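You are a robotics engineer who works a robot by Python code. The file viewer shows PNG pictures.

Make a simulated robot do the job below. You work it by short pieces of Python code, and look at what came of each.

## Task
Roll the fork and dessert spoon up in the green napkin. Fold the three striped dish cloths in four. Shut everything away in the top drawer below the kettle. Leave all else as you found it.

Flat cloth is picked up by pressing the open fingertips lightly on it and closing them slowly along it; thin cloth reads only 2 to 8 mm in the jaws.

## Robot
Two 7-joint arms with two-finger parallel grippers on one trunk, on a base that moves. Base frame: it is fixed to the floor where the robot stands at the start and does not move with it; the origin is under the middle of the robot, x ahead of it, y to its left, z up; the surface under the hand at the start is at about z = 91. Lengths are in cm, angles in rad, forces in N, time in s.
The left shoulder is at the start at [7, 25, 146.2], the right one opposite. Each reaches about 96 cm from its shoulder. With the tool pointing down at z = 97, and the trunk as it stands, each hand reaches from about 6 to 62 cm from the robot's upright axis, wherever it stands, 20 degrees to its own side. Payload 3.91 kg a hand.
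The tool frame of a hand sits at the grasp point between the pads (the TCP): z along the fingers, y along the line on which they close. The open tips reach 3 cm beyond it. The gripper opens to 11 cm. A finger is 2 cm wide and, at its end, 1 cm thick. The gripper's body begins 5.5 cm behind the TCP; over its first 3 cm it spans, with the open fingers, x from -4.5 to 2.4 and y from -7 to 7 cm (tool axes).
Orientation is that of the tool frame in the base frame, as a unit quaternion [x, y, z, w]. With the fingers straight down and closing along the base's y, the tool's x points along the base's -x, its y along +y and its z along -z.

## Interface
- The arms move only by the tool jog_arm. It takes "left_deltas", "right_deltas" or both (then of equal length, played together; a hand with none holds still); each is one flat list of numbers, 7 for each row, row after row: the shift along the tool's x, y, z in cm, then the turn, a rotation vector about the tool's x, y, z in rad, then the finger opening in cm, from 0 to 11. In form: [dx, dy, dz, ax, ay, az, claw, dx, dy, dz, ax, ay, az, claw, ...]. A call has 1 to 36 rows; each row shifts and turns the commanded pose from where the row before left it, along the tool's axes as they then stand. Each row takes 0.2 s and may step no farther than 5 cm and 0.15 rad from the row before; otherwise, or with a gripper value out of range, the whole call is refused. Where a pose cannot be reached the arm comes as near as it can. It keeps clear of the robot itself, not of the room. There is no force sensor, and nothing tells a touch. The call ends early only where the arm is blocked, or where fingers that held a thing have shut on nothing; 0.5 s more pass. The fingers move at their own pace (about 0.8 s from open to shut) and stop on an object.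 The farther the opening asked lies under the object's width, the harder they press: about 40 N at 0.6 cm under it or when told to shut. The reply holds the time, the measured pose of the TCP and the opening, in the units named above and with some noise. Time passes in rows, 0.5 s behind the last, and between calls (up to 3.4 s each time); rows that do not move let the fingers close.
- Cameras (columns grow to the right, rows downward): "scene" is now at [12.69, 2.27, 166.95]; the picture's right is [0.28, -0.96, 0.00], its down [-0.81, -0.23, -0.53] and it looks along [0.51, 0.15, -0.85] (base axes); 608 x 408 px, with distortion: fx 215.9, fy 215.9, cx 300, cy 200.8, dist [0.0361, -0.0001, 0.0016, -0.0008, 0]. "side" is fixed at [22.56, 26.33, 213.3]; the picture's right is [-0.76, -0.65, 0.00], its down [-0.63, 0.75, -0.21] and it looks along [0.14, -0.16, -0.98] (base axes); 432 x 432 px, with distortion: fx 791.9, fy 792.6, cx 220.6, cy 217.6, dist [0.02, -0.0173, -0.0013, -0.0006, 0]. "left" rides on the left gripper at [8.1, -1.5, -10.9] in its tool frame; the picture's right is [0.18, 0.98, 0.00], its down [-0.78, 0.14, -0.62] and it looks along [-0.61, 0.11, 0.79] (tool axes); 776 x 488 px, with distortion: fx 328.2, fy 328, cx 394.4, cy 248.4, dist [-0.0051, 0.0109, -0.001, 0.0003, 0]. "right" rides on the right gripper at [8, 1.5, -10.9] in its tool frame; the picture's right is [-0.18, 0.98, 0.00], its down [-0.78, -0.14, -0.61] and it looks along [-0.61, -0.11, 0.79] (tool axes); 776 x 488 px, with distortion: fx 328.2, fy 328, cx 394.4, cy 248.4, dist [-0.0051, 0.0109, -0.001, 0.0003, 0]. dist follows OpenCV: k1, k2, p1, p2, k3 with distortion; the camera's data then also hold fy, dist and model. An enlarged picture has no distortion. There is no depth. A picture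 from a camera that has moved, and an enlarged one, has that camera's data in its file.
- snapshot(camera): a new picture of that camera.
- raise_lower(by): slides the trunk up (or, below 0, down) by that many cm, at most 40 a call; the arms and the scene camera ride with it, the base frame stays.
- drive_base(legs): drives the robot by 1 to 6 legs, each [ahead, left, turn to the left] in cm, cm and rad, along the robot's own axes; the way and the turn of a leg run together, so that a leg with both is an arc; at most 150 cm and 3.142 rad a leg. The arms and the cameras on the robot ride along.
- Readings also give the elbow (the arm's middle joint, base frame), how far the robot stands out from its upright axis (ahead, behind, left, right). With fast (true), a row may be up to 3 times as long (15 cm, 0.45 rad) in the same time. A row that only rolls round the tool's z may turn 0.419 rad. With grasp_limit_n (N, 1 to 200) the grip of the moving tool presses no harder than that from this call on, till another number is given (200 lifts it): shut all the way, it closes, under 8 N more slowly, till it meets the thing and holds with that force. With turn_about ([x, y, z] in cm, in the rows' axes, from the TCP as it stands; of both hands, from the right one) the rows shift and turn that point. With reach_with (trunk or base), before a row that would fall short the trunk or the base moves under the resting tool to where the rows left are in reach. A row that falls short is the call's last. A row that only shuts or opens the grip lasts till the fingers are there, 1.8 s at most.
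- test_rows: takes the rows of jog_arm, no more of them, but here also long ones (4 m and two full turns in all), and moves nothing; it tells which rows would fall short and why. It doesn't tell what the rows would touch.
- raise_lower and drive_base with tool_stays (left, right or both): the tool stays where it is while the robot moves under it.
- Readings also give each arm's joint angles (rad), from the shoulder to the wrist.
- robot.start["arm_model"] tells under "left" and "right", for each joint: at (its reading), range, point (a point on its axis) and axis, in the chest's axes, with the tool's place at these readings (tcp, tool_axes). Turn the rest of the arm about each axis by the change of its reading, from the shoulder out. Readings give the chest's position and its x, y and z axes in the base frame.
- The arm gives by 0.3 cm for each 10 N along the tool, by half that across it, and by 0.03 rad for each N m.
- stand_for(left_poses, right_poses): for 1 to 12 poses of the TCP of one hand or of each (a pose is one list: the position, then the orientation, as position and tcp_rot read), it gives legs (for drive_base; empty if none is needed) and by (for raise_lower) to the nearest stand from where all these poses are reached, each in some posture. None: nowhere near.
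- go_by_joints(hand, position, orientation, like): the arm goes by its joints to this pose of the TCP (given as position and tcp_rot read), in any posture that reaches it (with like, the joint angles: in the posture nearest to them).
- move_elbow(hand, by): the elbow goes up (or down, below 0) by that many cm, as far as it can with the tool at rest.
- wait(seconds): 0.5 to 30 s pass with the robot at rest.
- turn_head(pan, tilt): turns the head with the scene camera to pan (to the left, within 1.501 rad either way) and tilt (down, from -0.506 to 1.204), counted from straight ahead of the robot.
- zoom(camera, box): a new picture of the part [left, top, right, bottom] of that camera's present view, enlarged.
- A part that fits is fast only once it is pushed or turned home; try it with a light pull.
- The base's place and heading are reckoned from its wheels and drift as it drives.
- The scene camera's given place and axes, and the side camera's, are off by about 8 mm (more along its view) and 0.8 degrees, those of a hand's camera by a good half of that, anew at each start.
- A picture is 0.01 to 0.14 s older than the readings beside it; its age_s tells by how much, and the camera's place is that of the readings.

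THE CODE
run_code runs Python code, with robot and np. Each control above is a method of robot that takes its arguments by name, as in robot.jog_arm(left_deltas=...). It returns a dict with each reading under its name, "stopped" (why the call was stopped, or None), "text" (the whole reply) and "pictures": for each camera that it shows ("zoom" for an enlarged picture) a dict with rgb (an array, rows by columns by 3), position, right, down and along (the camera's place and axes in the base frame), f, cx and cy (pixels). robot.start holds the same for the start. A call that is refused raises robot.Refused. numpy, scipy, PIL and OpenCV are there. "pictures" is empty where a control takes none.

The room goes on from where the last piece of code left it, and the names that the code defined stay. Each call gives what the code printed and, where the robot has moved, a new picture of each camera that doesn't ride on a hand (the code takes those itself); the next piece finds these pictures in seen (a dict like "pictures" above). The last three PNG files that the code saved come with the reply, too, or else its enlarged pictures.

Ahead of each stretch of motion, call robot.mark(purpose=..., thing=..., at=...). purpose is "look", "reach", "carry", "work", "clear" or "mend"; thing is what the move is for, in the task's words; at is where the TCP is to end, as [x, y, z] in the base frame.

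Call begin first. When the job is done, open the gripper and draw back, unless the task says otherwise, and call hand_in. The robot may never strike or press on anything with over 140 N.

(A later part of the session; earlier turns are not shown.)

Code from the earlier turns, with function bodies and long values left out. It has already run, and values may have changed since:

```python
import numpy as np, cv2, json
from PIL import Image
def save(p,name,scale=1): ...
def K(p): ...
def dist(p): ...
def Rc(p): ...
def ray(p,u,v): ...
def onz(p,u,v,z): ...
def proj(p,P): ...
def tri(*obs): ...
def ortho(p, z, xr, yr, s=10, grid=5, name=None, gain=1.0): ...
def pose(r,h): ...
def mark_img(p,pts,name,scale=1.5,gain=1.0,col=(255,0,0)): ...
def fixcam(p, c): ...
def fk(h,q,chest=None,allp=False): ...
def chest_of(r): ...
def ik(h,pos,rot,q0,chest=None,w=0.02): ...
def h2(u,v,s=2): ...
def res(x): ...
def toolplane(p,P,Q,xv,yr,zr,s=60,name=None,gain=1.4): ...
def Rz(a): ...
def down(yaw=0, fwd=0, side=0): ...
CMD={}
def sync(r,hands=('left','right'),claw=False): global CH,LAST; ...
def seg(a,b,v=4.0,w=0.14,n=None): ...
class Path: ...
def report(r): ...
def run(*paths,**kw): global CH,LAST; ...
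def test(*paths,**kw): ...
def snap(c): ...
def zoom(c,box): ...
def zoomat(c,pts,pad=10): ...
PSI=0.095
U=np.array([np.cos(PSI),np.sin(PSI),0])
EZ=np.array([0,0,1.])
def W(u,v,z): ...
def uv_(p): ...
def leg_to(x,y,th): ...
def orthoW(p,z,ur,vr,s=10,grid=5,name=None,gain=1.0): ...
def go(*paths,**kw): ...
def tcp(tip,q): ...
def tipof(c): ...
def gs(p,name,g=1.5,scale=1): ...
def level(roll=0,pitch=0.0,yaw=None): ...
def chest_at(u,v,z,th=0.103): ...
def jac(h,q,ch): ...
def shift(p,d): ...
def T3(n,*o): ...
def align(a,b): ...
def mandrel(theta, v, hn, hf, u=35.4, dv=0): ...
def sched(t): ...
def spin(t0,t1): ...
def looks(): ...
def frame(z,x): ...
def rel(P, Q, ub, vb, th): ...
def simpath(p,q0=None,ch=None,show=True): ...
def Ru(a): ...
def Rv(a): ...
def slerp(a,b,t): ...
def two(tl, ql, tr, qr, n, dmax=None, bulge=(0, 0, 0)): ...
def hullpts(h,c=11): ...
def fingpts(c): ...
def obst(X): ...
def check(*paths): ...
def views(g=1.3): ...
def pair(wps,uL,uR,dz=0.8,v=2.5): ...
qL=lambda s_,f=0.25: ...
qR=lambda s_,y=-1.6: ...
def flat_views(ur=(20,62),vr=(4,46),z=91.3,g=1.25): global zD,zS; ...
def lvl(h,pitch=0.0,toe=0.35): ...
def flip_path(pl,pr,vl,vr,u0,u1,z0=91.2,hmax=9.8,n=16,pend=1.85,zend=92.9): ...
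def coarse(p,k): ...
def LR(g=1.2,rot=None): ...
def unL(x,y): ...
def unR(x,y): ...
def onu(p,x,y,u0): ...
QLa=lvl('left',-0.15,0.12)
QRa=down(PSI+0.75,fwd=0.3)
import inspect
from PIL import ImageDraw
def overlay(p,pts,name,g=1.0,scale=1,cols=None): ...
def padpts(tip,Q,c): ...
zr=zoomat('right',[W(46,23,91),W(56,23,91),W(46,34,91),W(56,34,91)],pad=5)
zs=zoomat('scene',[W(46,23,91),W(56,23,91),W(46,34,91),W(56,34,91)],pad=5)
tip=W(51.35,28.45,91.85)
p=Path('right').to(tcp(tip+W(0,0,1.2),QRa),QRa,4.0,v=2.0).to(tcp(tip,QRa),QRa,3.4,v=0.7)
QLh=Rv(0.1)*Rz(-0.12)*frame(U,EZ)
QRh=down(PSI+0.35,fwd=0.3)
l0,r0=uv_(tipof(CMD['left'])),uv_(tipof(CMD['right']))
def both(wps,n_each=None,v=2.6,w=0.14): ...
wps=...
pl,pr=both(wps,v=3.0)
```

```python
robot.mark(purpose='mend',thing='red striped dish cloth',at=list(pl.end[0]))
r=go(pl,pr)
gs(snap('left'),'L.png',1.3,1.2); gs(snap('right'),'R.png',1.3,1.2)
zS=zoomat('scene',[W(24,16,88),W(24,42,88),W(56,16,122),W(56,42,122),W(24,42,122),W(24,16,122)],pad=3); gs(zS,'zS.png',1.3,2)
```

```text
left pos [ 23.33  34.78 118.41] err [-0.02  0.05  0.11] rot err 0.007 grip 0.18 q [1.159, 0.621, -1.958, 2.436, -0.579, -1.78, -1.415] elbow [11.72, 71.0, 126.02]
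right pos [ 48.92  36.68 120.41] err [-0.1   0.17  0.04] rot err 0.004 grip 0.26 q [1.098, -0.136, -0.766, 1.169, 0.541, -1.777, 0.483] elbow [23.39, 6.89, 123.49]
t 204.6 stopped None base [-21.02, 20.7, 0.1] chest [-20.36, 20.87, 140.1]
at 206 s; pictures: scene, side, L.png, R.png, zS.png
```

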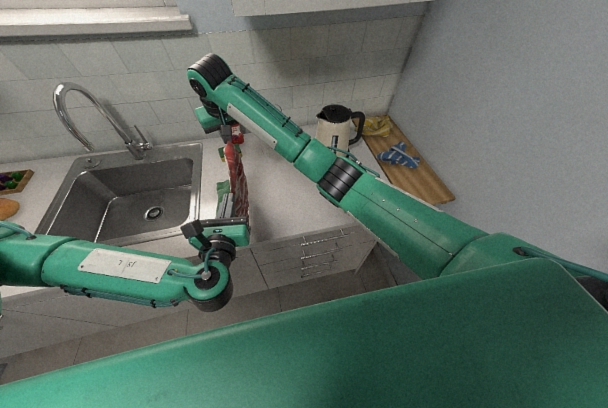

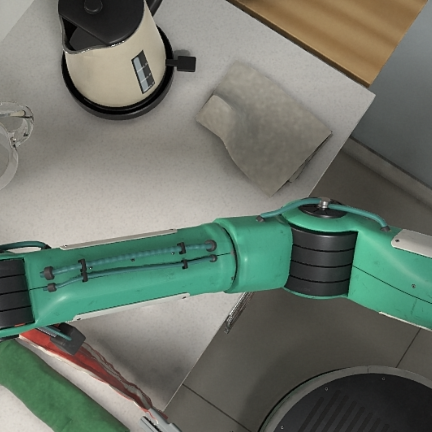

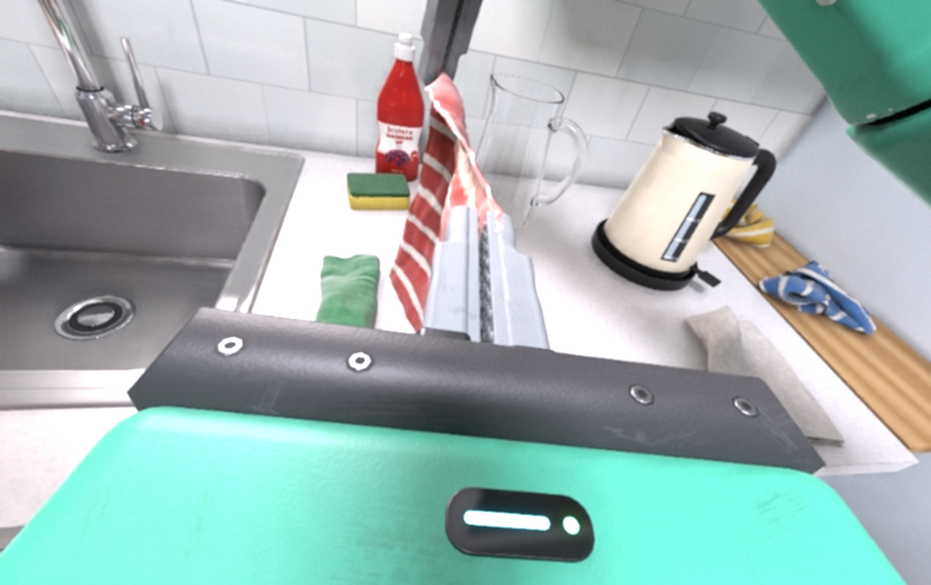

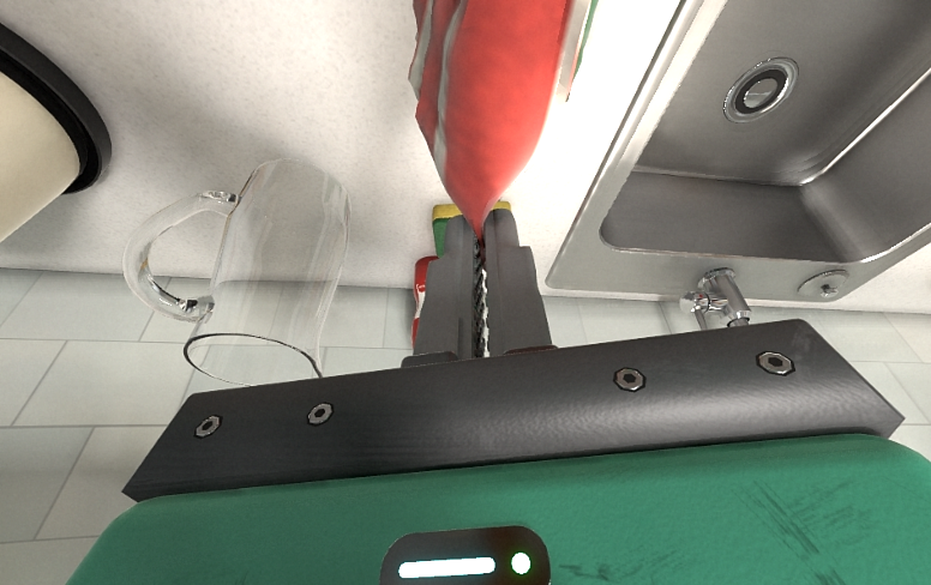

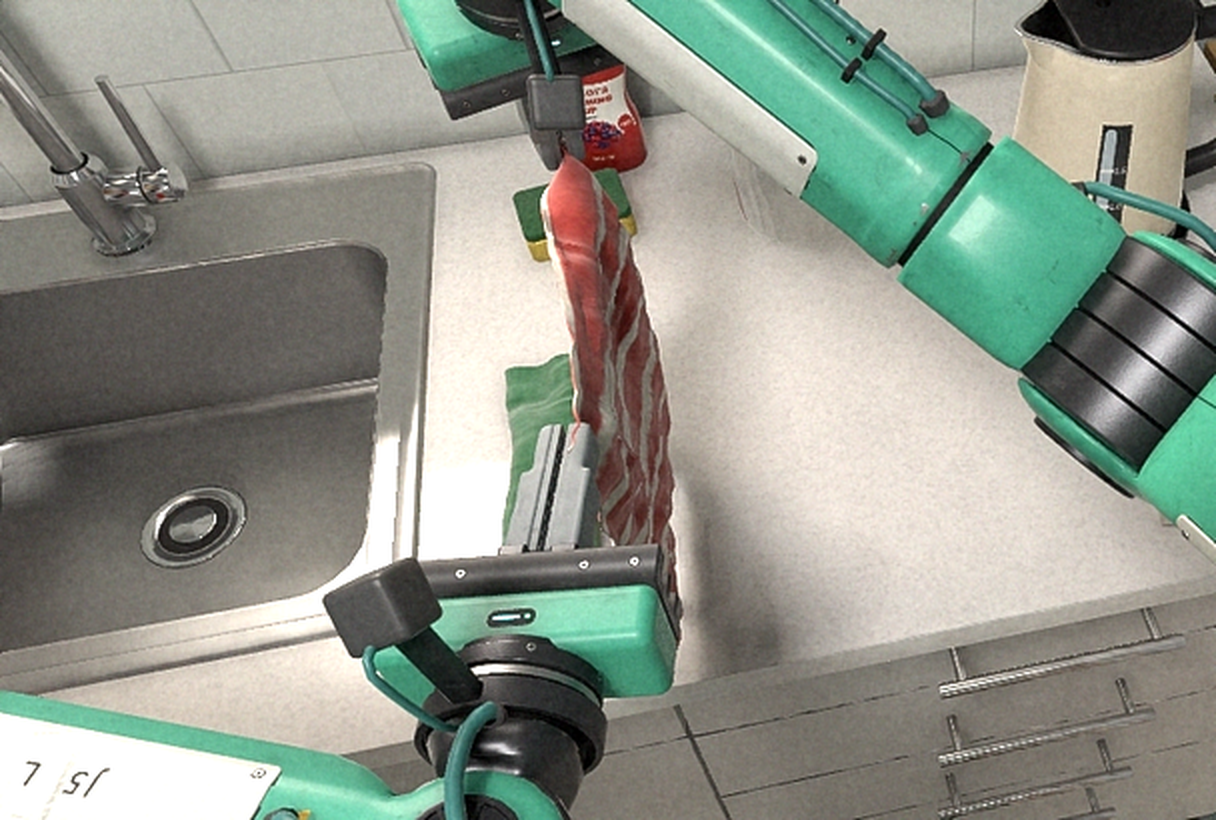

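```python
pL,pR=snap('left'),snap('right')
zl=zoom('left',[290,40,450,300]); gs(zl,'a.png',1.0,1.5)
zr=zoom('right',[320,0,520,200]); gs(zr,'b.png',1.2,1.5)
X=T3('far bottom',(pL,*h2(391,272,1.2)),(pR,*h2(568,100,1.2)))
print(zl['rgb'].shape,zr['rgb'].shape)
```

```text
far bottom [55.1 38.  96.7] [3.75, 3.75]
(487, 776, 3) (487, 776, 3)
at 207 s; pictures: a.png, b.png
```

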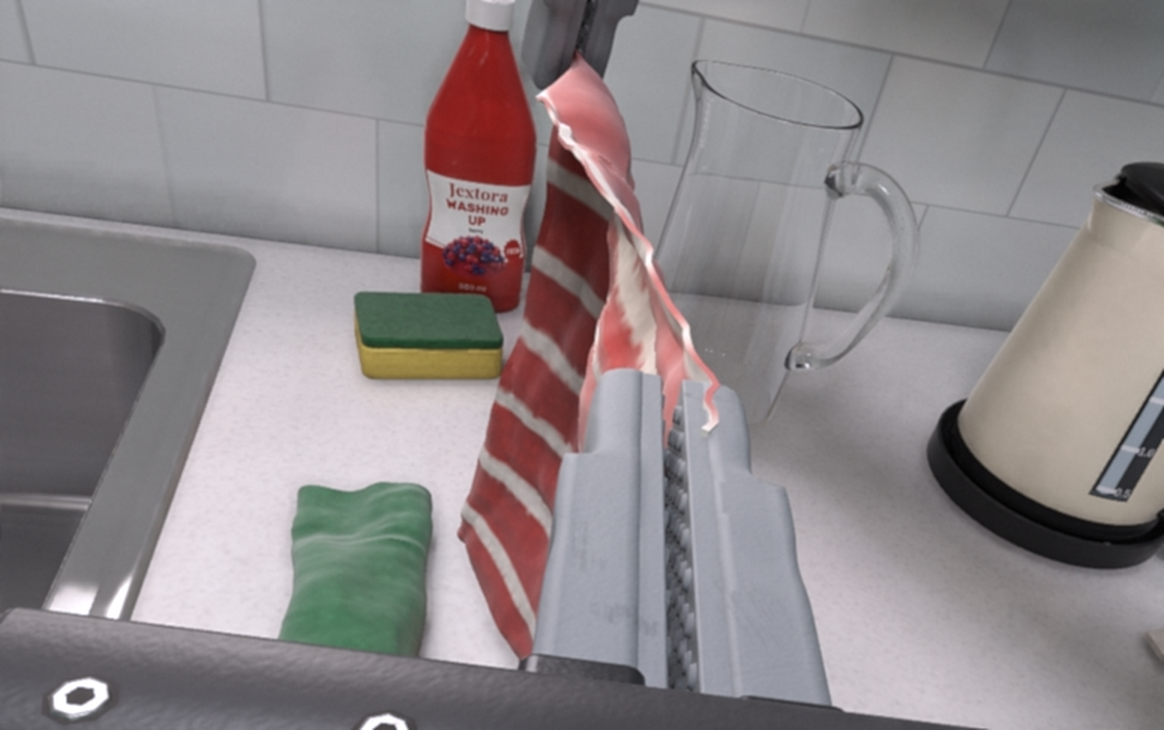

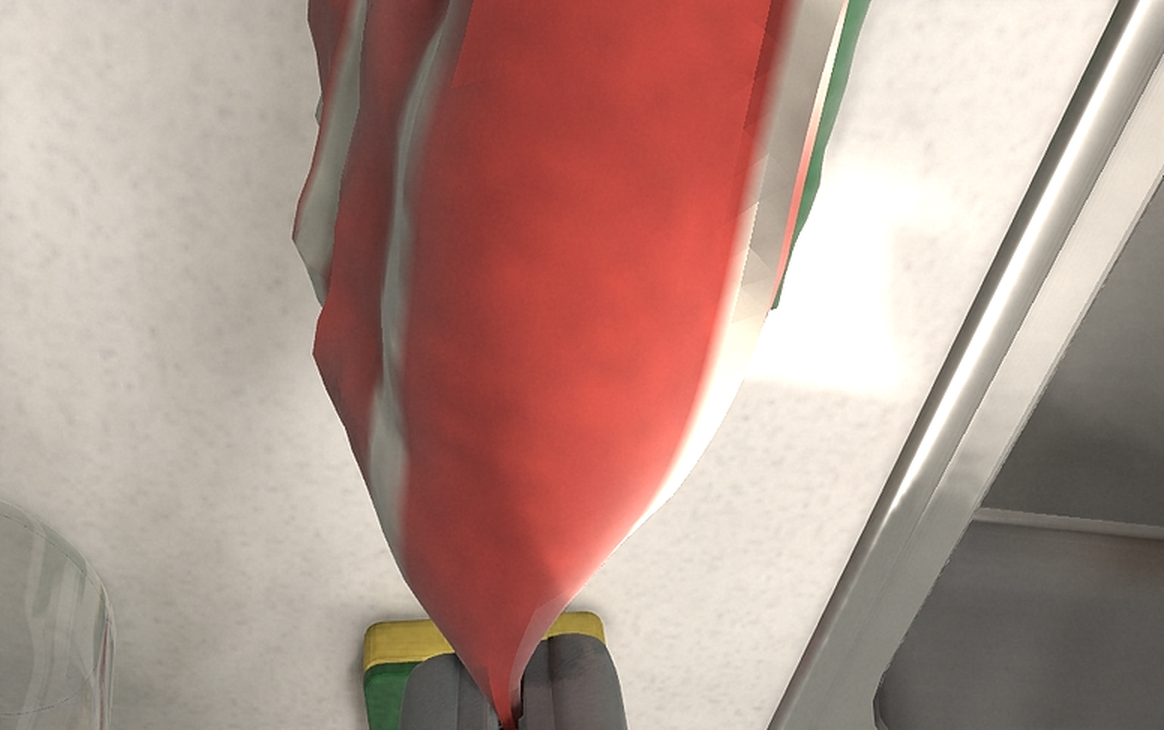

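```python
for u0 in(52,53.5,55): print(uv_(onu(zl,*h2(460,537,1.5),W(u0,0,0)@U)).round(1))
for u0 in(45,48,50): print('edge',uv_(onu(zl,*h2(522,662,1.5),W(u0,0,0)@U)).round(1))
zs=zoomat('scene',[W(24,26,88),W(24,38,88),W(56,26,92),W(56,38,92),W(56,32,118)],pad=8)
overlay(zs,[W(u_,32,z_) for u_ in(27.5,53.5) for z_ in(92.5,100,110)],'a.png',1.3,2)
zd=zoomat('side',[W(24,26,88),W(24,38,88),W(56,26,92),W(56,38,92),W(56,32,118),W(27,32,118)],pad=8)
overlay(zd,[W(u_,32,z_) for u_ in(27.5,53.5) for z_ in(92.5,100,110)],'b.png',1.3,2)
```

```text
[52.  35.1 95.3]
[53.5 35.1 93.9]
[55.  35.1 92.6]
edge [45.  31.9 94.1]
edge [48.  31.6 90.6]
edge [50.  31.3 88.3]
at 207 s; pictures: a.png, b.png
```

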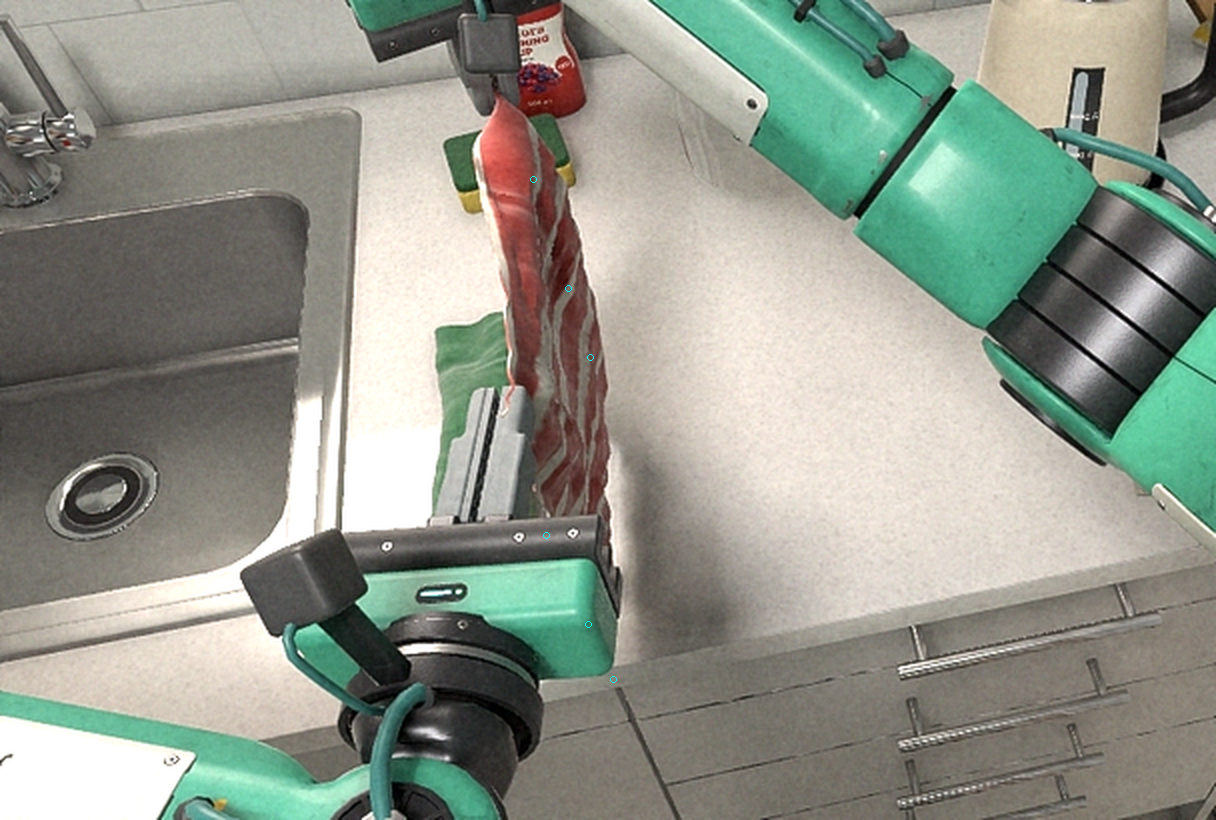

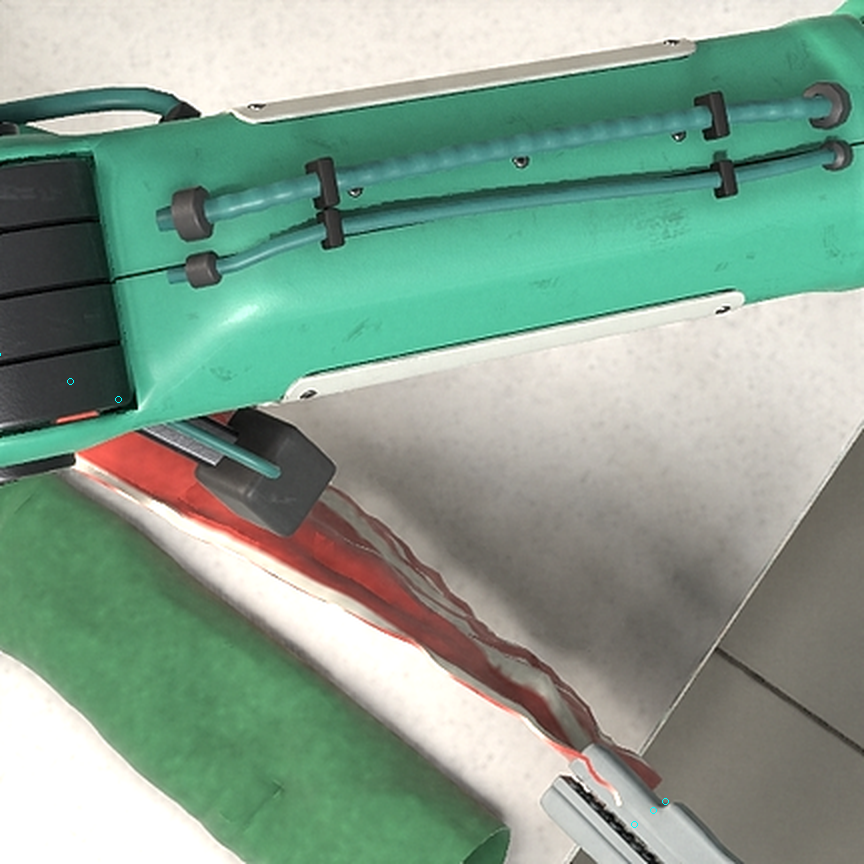

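```python
def lay_wps(seq,uL,uR,dz,ql,qr): return [(W(uL,v_,z_),ql,W(uR,v_,z_+dz),qr) for v_,z_ in seq]
seq=[(31.5,114.8),(27,112.6),(21,110.6),(17.7,107),(16.0,102.5)]
pl,pr=both(lay_wps(seq,29.3,53.2,-0.4,QLh,QRh),v=2.4)
print(len(pl.L)); check(pl,pr)
robot.mark(purpose='work',thing='red striped dish cloth',at=list(pl.end[0]))
r=go(pl,pr)
flat_views()
```

```text
14
left {}
right {}
between 18.7
left pos [ 24.63  18.8  102.99] err [-0.04  0.02  0.19] rot err 0.007 grip 0.18 q [0.805, 0.204, -1.895, 1.861, -0.75, -1.71, -1.388] elbow [10.89, 55.33, 112.2]
right pos [ 50.52  20.79 105.09] err [-0.12  0.2   0.12] rot err 0.004 grip 0.26 q [0.817, 0.175, -0.735, 1.344, 0.546, -1.588, 0.325] elbow [18.91, -6.11, 114.0]
t 210.6 stopped None base [-21.02, 20.7, 0.1] chest [-20.4, 20.72, 140.03]
at 211 s; pictures: scene, side, o1.png, o2.png
```

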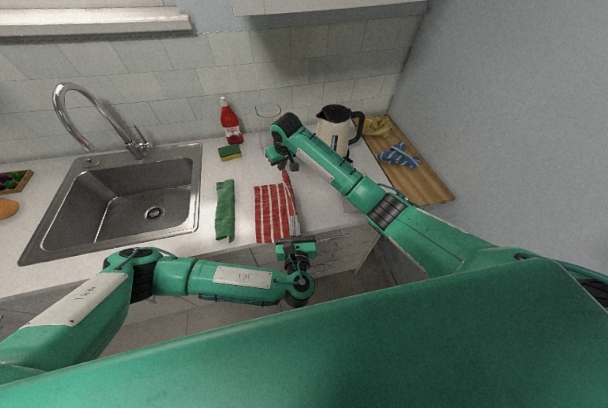

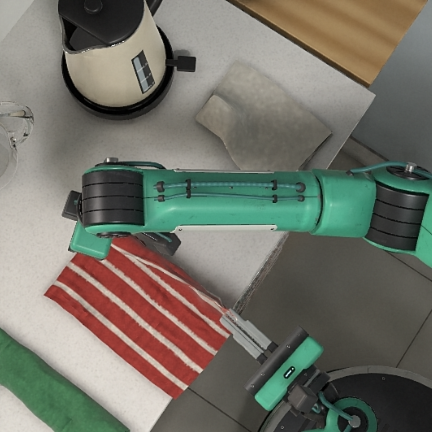

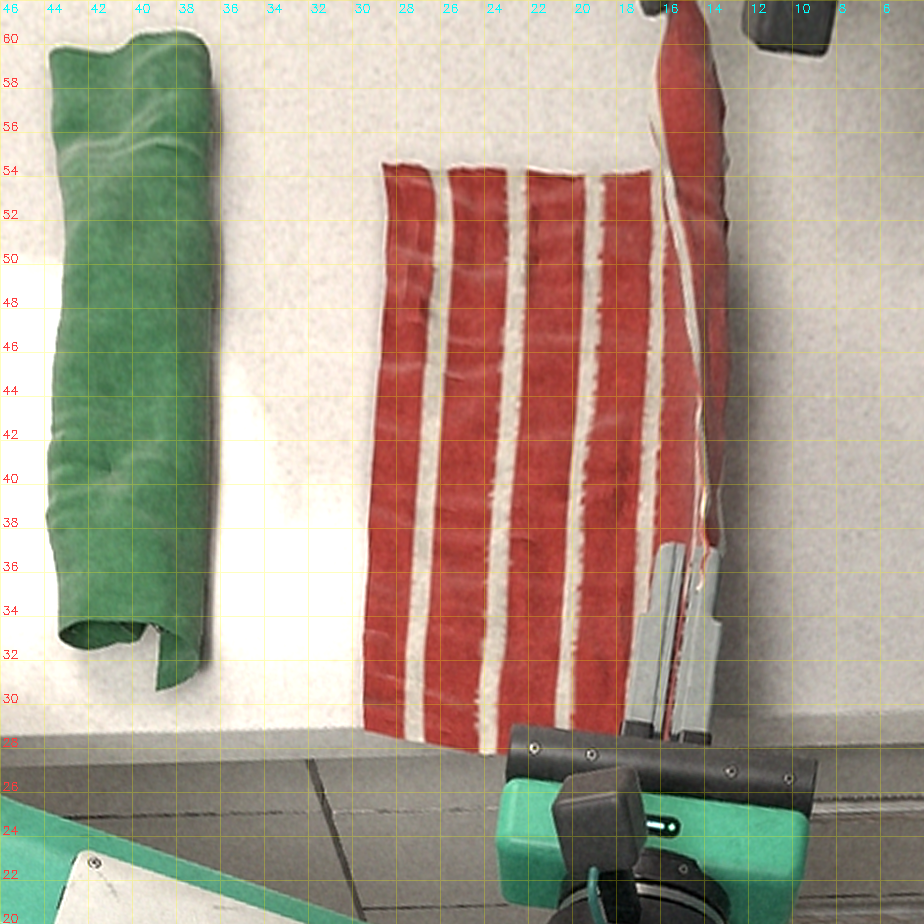

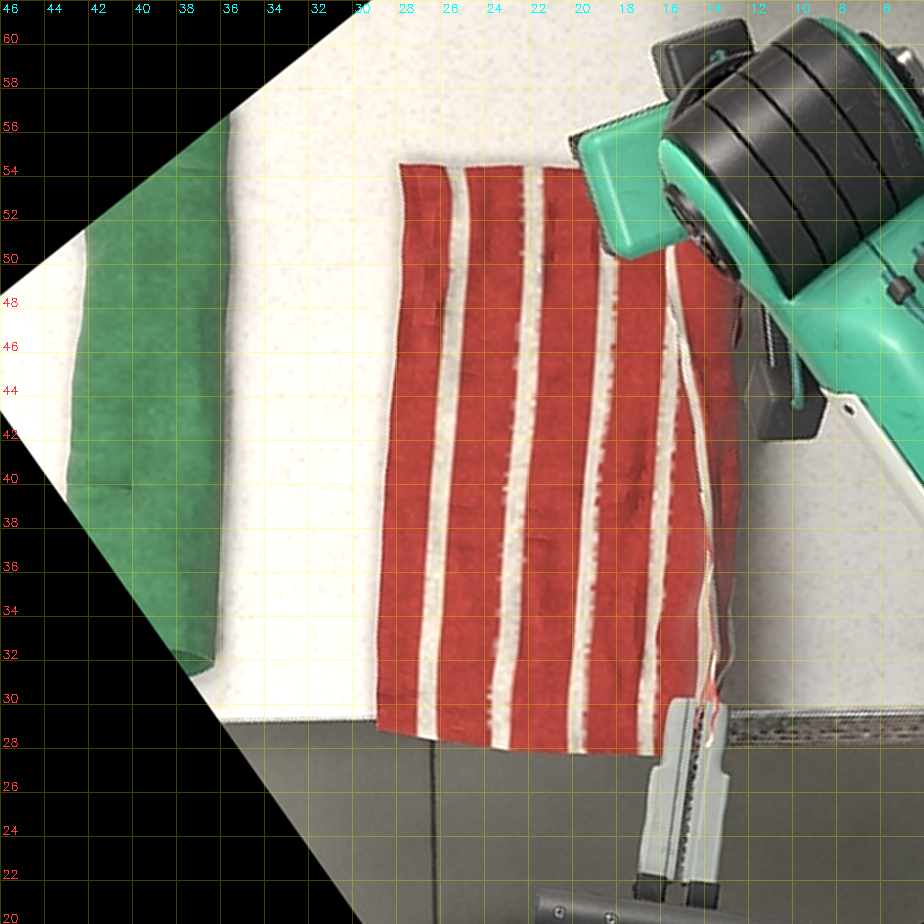

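```python
QLe=lvl('left',0.12,0.12)
wps=[(W(29.4,19.6,100.3),slerp(QLh,QLe,0.3),W(53.2,19.2,100.0),slerp(QRh,QRa,0.25)),
     (W(29.6,23.0,97.4),slerp(QLh,QLe,0.65),W(53.2,22.3,97.2),slerp(QRh,QRa,0.55)),
     (W(29.8,25.5,95.0),slerp(QLh,QLe,0.9),W(53.2,24.5,94.9),slerp(QRh,QRa,0.8)),
     (W(30.0,27.0,93.2),QLe,W(53.2,25.8,93.2),QRa)]
pl,pr=both(wps,v=2.0,w=0.145)
print(len(pl.L)); check(pl,pr)
robot.mark(purpose='work',thing='red striped dish cloth',at=list(pl.end[0]))
r=go(pl,pr)
flat_views(); LR()
```

```text
13
left {}
right {}
between 17.9
left pos [24.35 29.83 93.78] err [0.02 0.03 0.22] rot err 0.003 grip 0.18 q [0.51, 0.485, -1.676, 1.784, -1.026, -1.375, 0.281] elbow [-0.7, 64.79, 108.3]
right pos [49.82 30.29 96.1 ] err [-0.1   0.22  0.03] rot err 0.005 grip 0.26 q [0.833, 0.01, -0.852, 1.016, 0.609, -1.326, -0.054] elbow [18.78, 0.59, 114.2]
t 213.8 stopped None base [-21.02, 20.7, 0.1] chest [-20.43, 20.78, 140.11]
at 214 s; pictures: scene, side, o1.png, o2.png, LR.png
```

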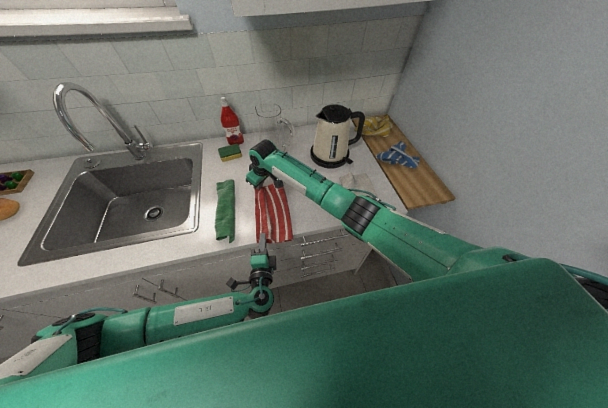

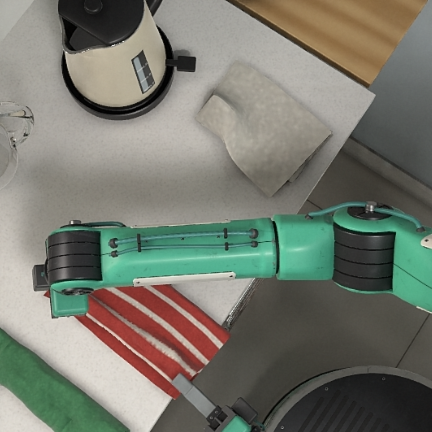

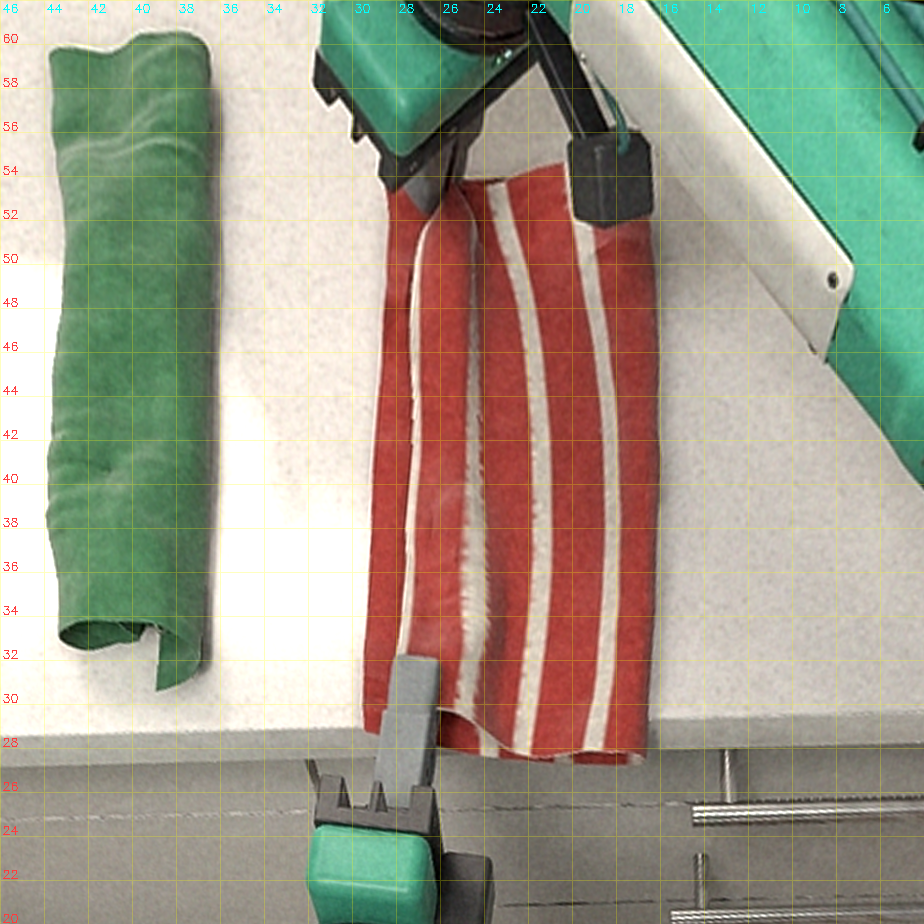

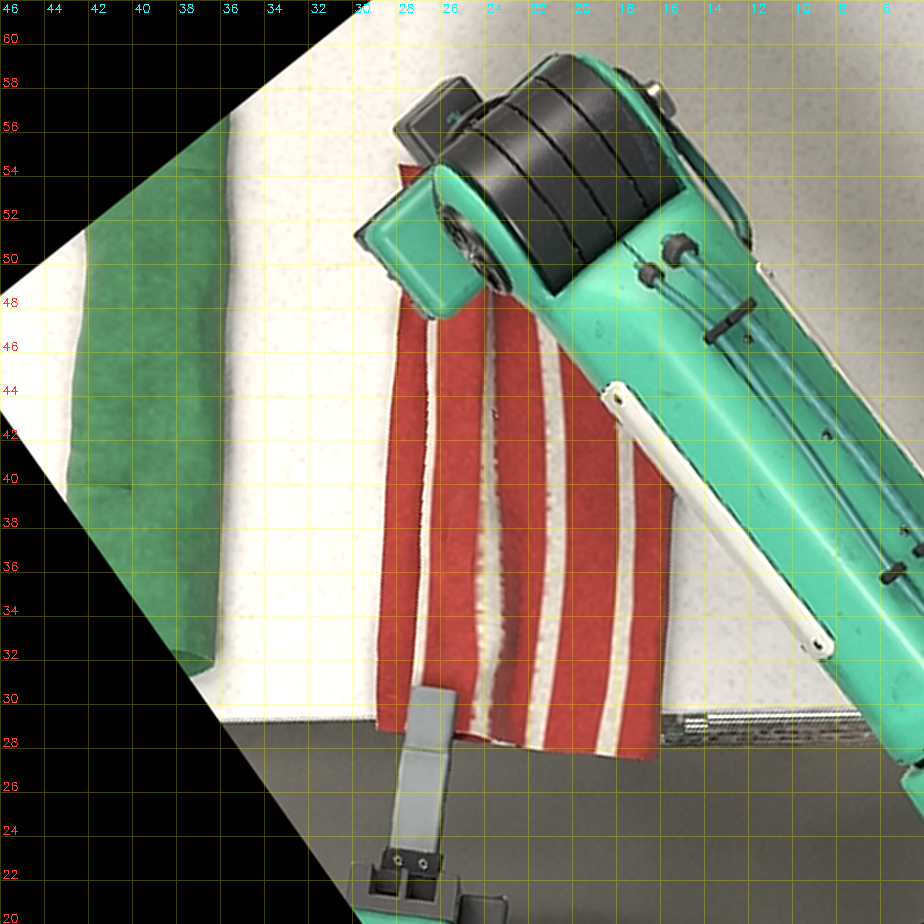

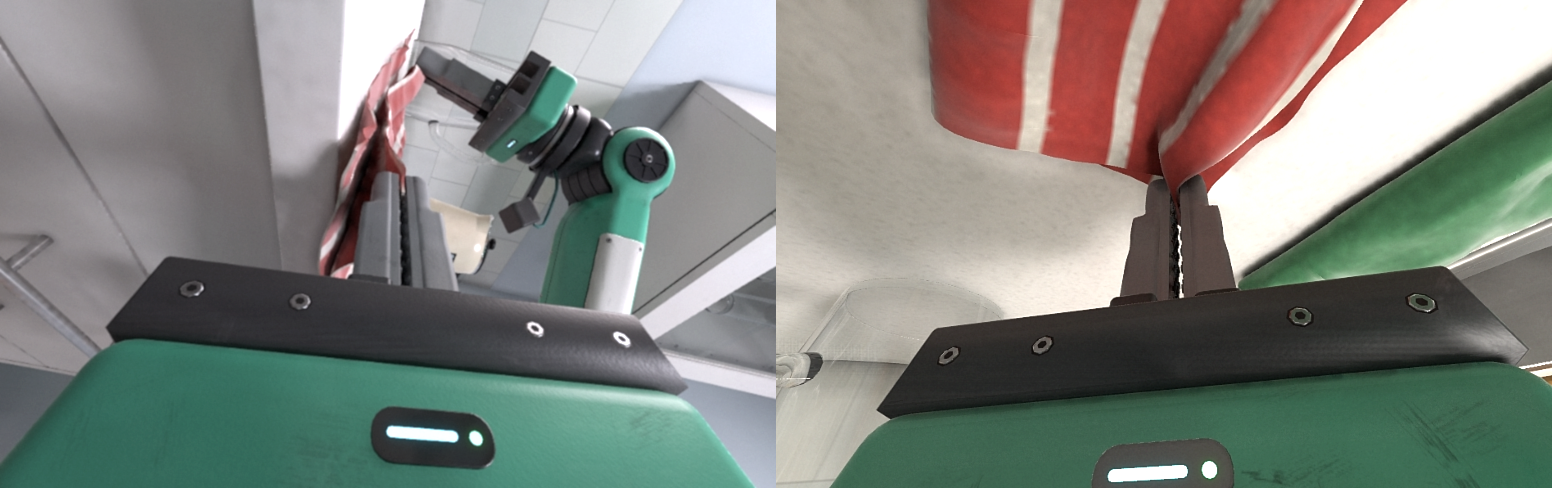

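```python
pl,pr=both([(W(29.9,28.1,92.4),QLe,W(53.6,26.5,92.25),QRa)],v=0.7)
robot.mark(purpose='work',thing='red striped dish cloth',at=list(pl.end[0]))
r=go(pl,pr)
# release
QL2,QR2=lvl('left',0.05),lvl('right',0.05)
pl,pr=Path('left'),Path('right')
pl.to(tcp(W(29.8,28.15,92.8),QLe),QLe,0.9,n=1).to(tcp(W(29.7,28.2,93.1),QLe),QLe,1.6,n=1).to(tcp(W(29.4,28.3,93.1),QLe),QLe,1.7,n=1)
pl.to(tcp(W(26.8,28.9,93.0),QLe),QLe,1.9,v=1.2).to(tcp(W(25.0,28.6,91.3),QL2),QL2,4.5,n=6)
pr.to(tcp(W(53.7,26.6,92.35),QRa),QRa,1.2,n=1).to(tcp(W(53.8,26.7,92.45),QRa),QRa,2.2,n=1).to(tcp(W(53.9,26.8,92.8),QRa),QRa,2.6,n=1).to(tcp(W(54.0,26.9,95.5),QRa),QRa,3,v=1.5)
n0=len(pr.L)
ks=[W(54,26.9,95.5),W(50,23.5,100),W(40,19,101),W(30,17.5,99),W(25.5,18,94.5),W(25,18.4,91.4)]
def tipcurve(p,ks,q1,c1,n,qs=(0,1),q0=None):
    from scipy.interpolate import PchipInterpolator as PI
    ks=np.array(ks); s=np.r_[0,np.cumsum(np.linalg.norm(np.diff(ks,axis=0),axis=1))]; s/=s[-1]; f=PI(s,ks)
    q0=p.end[1]; c0=p.end[2]
    for t in np.arange(1,n+1)/n:
        q=slerp(q0,q1,float(np.clip((t-qs[0])/(qs[1]-qs[0]),0,1))); p.L.append((tcp(f(t),q),q,c0+(c1-c0)*t))
    return p
print('angle',(QRa.inv()*QR2).magnitude())
tipcurve(pr,ks,QR2,4.5,15)
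print(len(pl.L),len(pr.L)); test(pl,pr); simpath(pr); check(pl,pr)
```

```text
left pos [24.09 30.97 93.  ] err [-0.03  0.08  0.24] rot err 0.003 grip 0.18 q [0.501, 0.506, -1.679, 1.777, -1.042, -1.365, 0.307] elbow [-1.2, 65.51, 108.51]
right pos [50.19 30.91 95.13] err [-0.07  0.11  0.01] rot err 0.008 grip 0.26 q [0.84, -0.014, -0.853, 0.958, 0.606, -1.293, -0.068] elbow [18.82, 1.6, 114.42]
t 215.4 stopped None base [-21.02, 20.7, 0.1] chest [-20.43, 20.81, 140.11]
angle 1.7070940184858152
12 20
every row is in reach
[ 0.85 -0.02 -0.85  0.93  0.61 -1.28 -0.09] e0.0 elbow [ 19.   0. 115.] wrist [ 49.  22. 113.]
[ 0.88 -0.02 -0.84  0.97  0.62 -1.34 -0.07] e0.0 elbow [ 20.  -0. 116.] wrist [ 49.  22. 117.]
[ 0.72  0.25 -0.99  1.61  0.34 -1.38 -0.  ] e0.0 elbow [ 15. -11. 112.] wrist [ 36.  19. 119.]
[ 0.55  0.48 -1.18  2.   -0.14 -1.29  0.04] e0.0 elbow [  8. -19. 109.] wrist [ 20.  15. 114.]
[ 0.36  0.61 -1.41  2.05 -0.83 -1.15  0.16] e0.0 elbow [  1. -24. 108.] wrist [  8.  13. 104.]
[ 0.33  0.58 -1.57  1.76 -1.35 -1.11  0.4 ] e0.0 elbow [ -0. -23. 107.] wrist [ 4. 11. 92.]
left {}
right {}
between 7.5
at 215 s; pictures: scene, side
```

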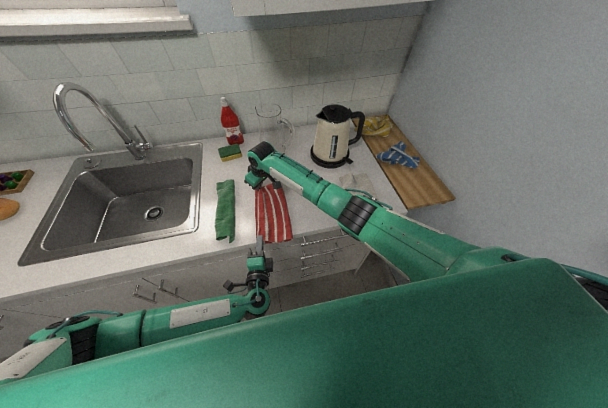

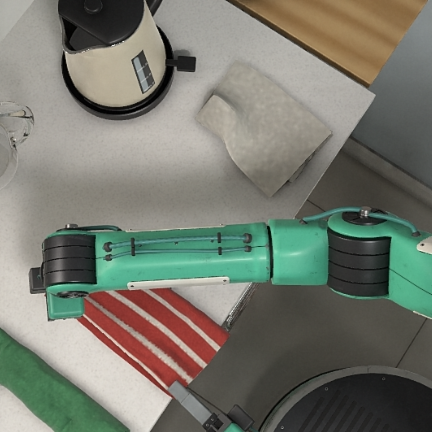

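```python
robot.mark(purpose='reach',thing='red striped dish cloth',at=list(pr.end[0]))
r=go(pl,pr)
flat_views(); LR(rot=1)
```

```text
left pos [19.27 31.65 91.62] err [-0.    0.05  0.18] rot err 0.003 grip 4.48 q [0.508, 0.604, -1.806, 1.787, -1.265, -1.253, 0.468] elbow [-2.51, 68.89, 110.19]
right pos [20.31 19.55 91.57] err [-0.13  0.15  0.03] rot err 0.004 grip 4.46 q [0.328, 0.583, -1.578, 1.772, -1.354, -1.115, 0.4] elbow [1.6, -22.6, 107.41]
t 220.6 stopped None base [-21.02, 20.7, 0.1] chest [-20.64, 20.7, 140.09]
at 221 s; pictures: scene, side, o1.png, o2.png, LR.png
```

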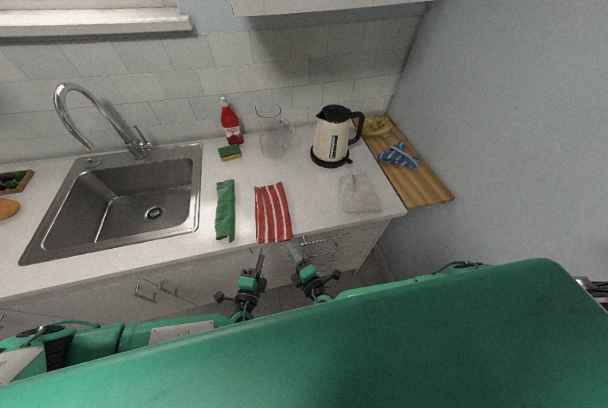

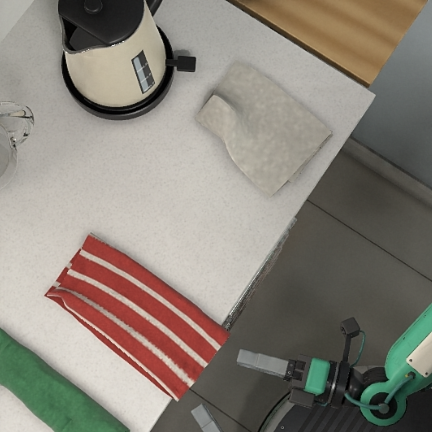

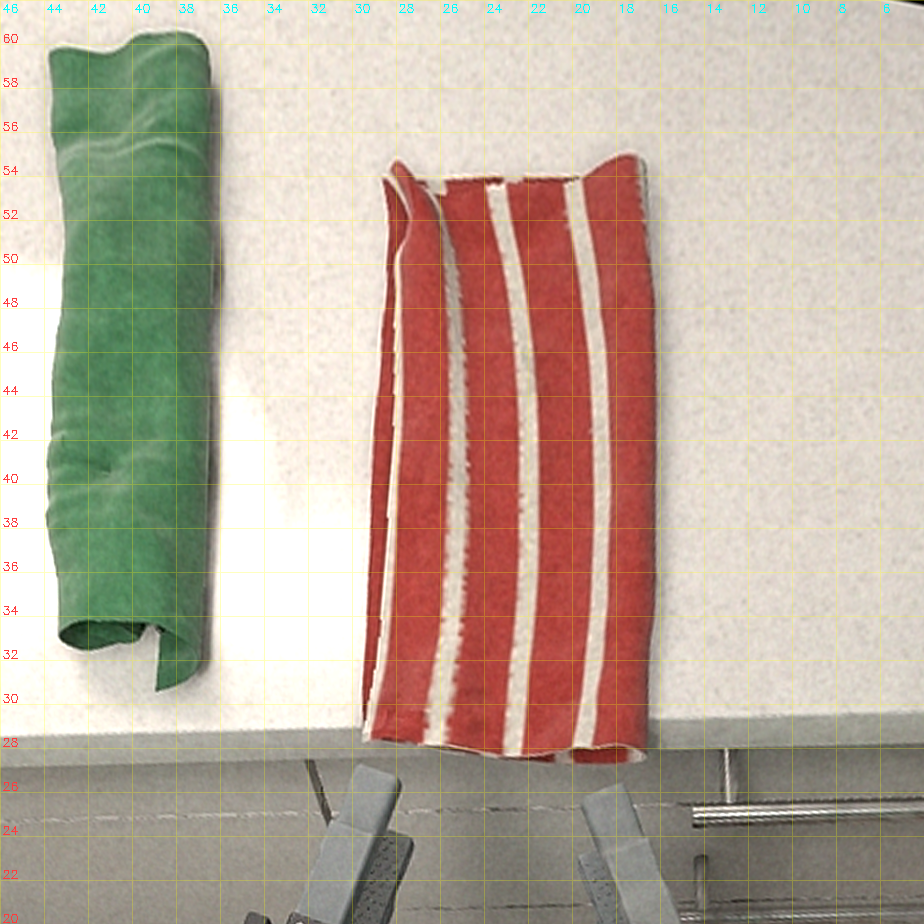

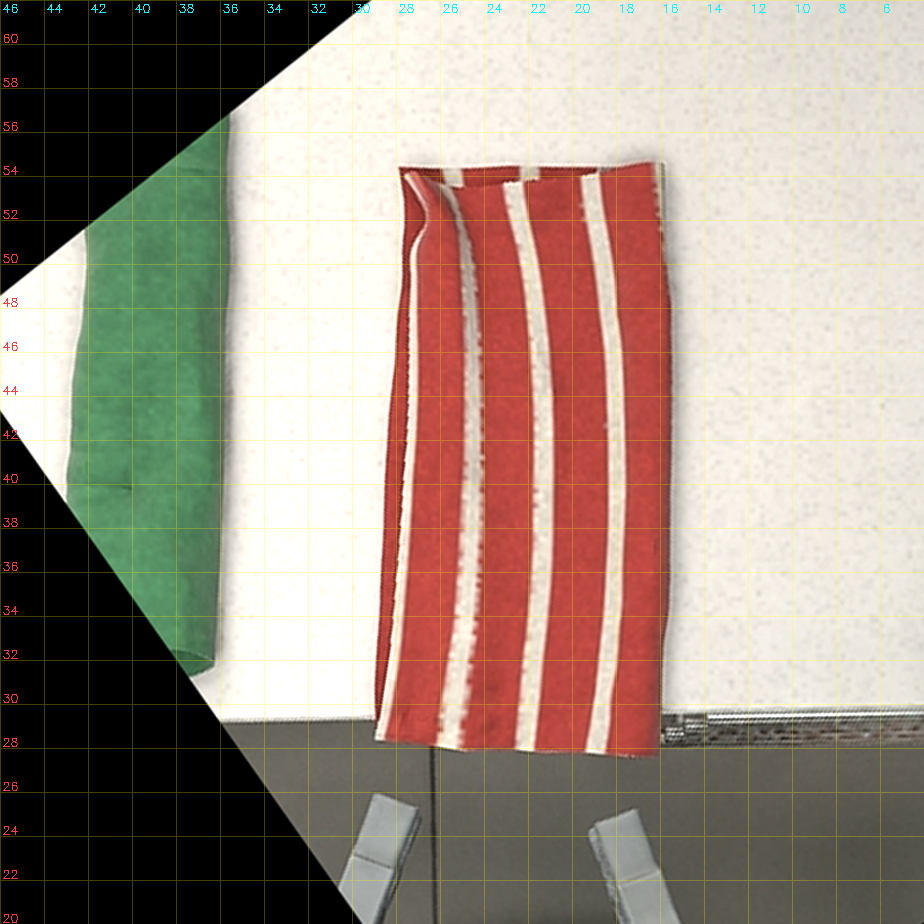

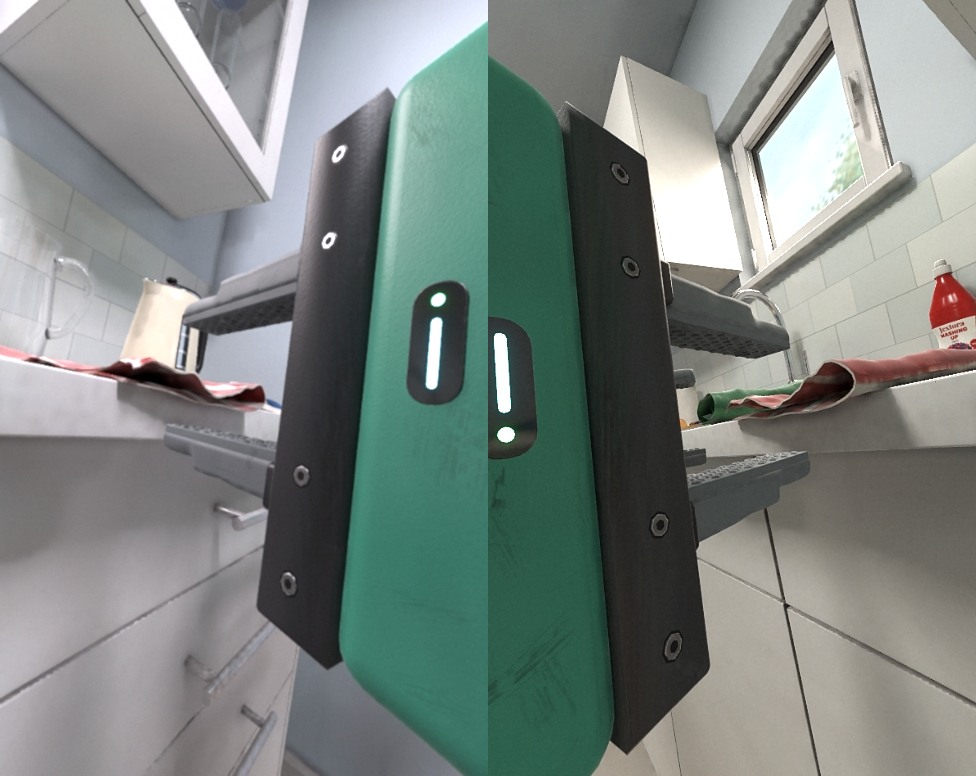

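```python
def closing(p,tip,Q,cs,step=None):
    # close with a tiny creep so that no row stalls
    step=Q.apply([0.11,0,0]) if step is None else step
    for i,c in enumerate(cs): p.to(tcp(tip,Q)+step*((i+1)%2),Q,c,n=1)
    return p
tR=W(28.95,18.4,91.3)
robot.mark(purpose='reach',thing='red striped dish cloth',at=list(tcp(tR,QR2)))
pr=Path('right').to(tcp(W(27.8,18.4,91.4),QR2),QR2,4.2,v=1.5).to(tcp(tR,QR2),QR2,3.6,v=0.6)
closing(pr,tR,QR2,[2.6,1.6,0.8,0,0,0])
pr.to(tcp(W(27.3,18.4,91.35),QR2),QR2,0,v=0.6)
pl=Path('left').hold(len(pr.L)-4)
pl.to(tcp(W(27.0,28.1,91.0),QL2),QL2,4.0,n=2).to(tcp(W(28.05,27.9,90.9),QL2),QL2,3.6,n=2)
r=go(pl,pr)
flat_views(); LR(rot=1)
```

```text
left pos [22.4  31.24 91.28] err [0.02 0.05 0.24] rot err 0.004 grip 3.48 q [0.546, 0.574, -1.792, 1.731, -1.236, -1.218, 0.494] elbow [-0.92, 68.0, 110.3]
right pos [22.6  19.78 91.53] err [-0.13  0.16  0.04] rot err 0.006 grip 0.26 q [0.36, 0.574, -1.564, 1.747, -1.323, -1.087, 0.41] elbow [2.69, -22.21, 107.59]
t 223.8 stopped None base [-21.02, 20.7, 0.1] chest [-20.61, 20.7, 140.06]
at 224 s; pictures: scene, side, o1.png, o2.png, LR.png
```

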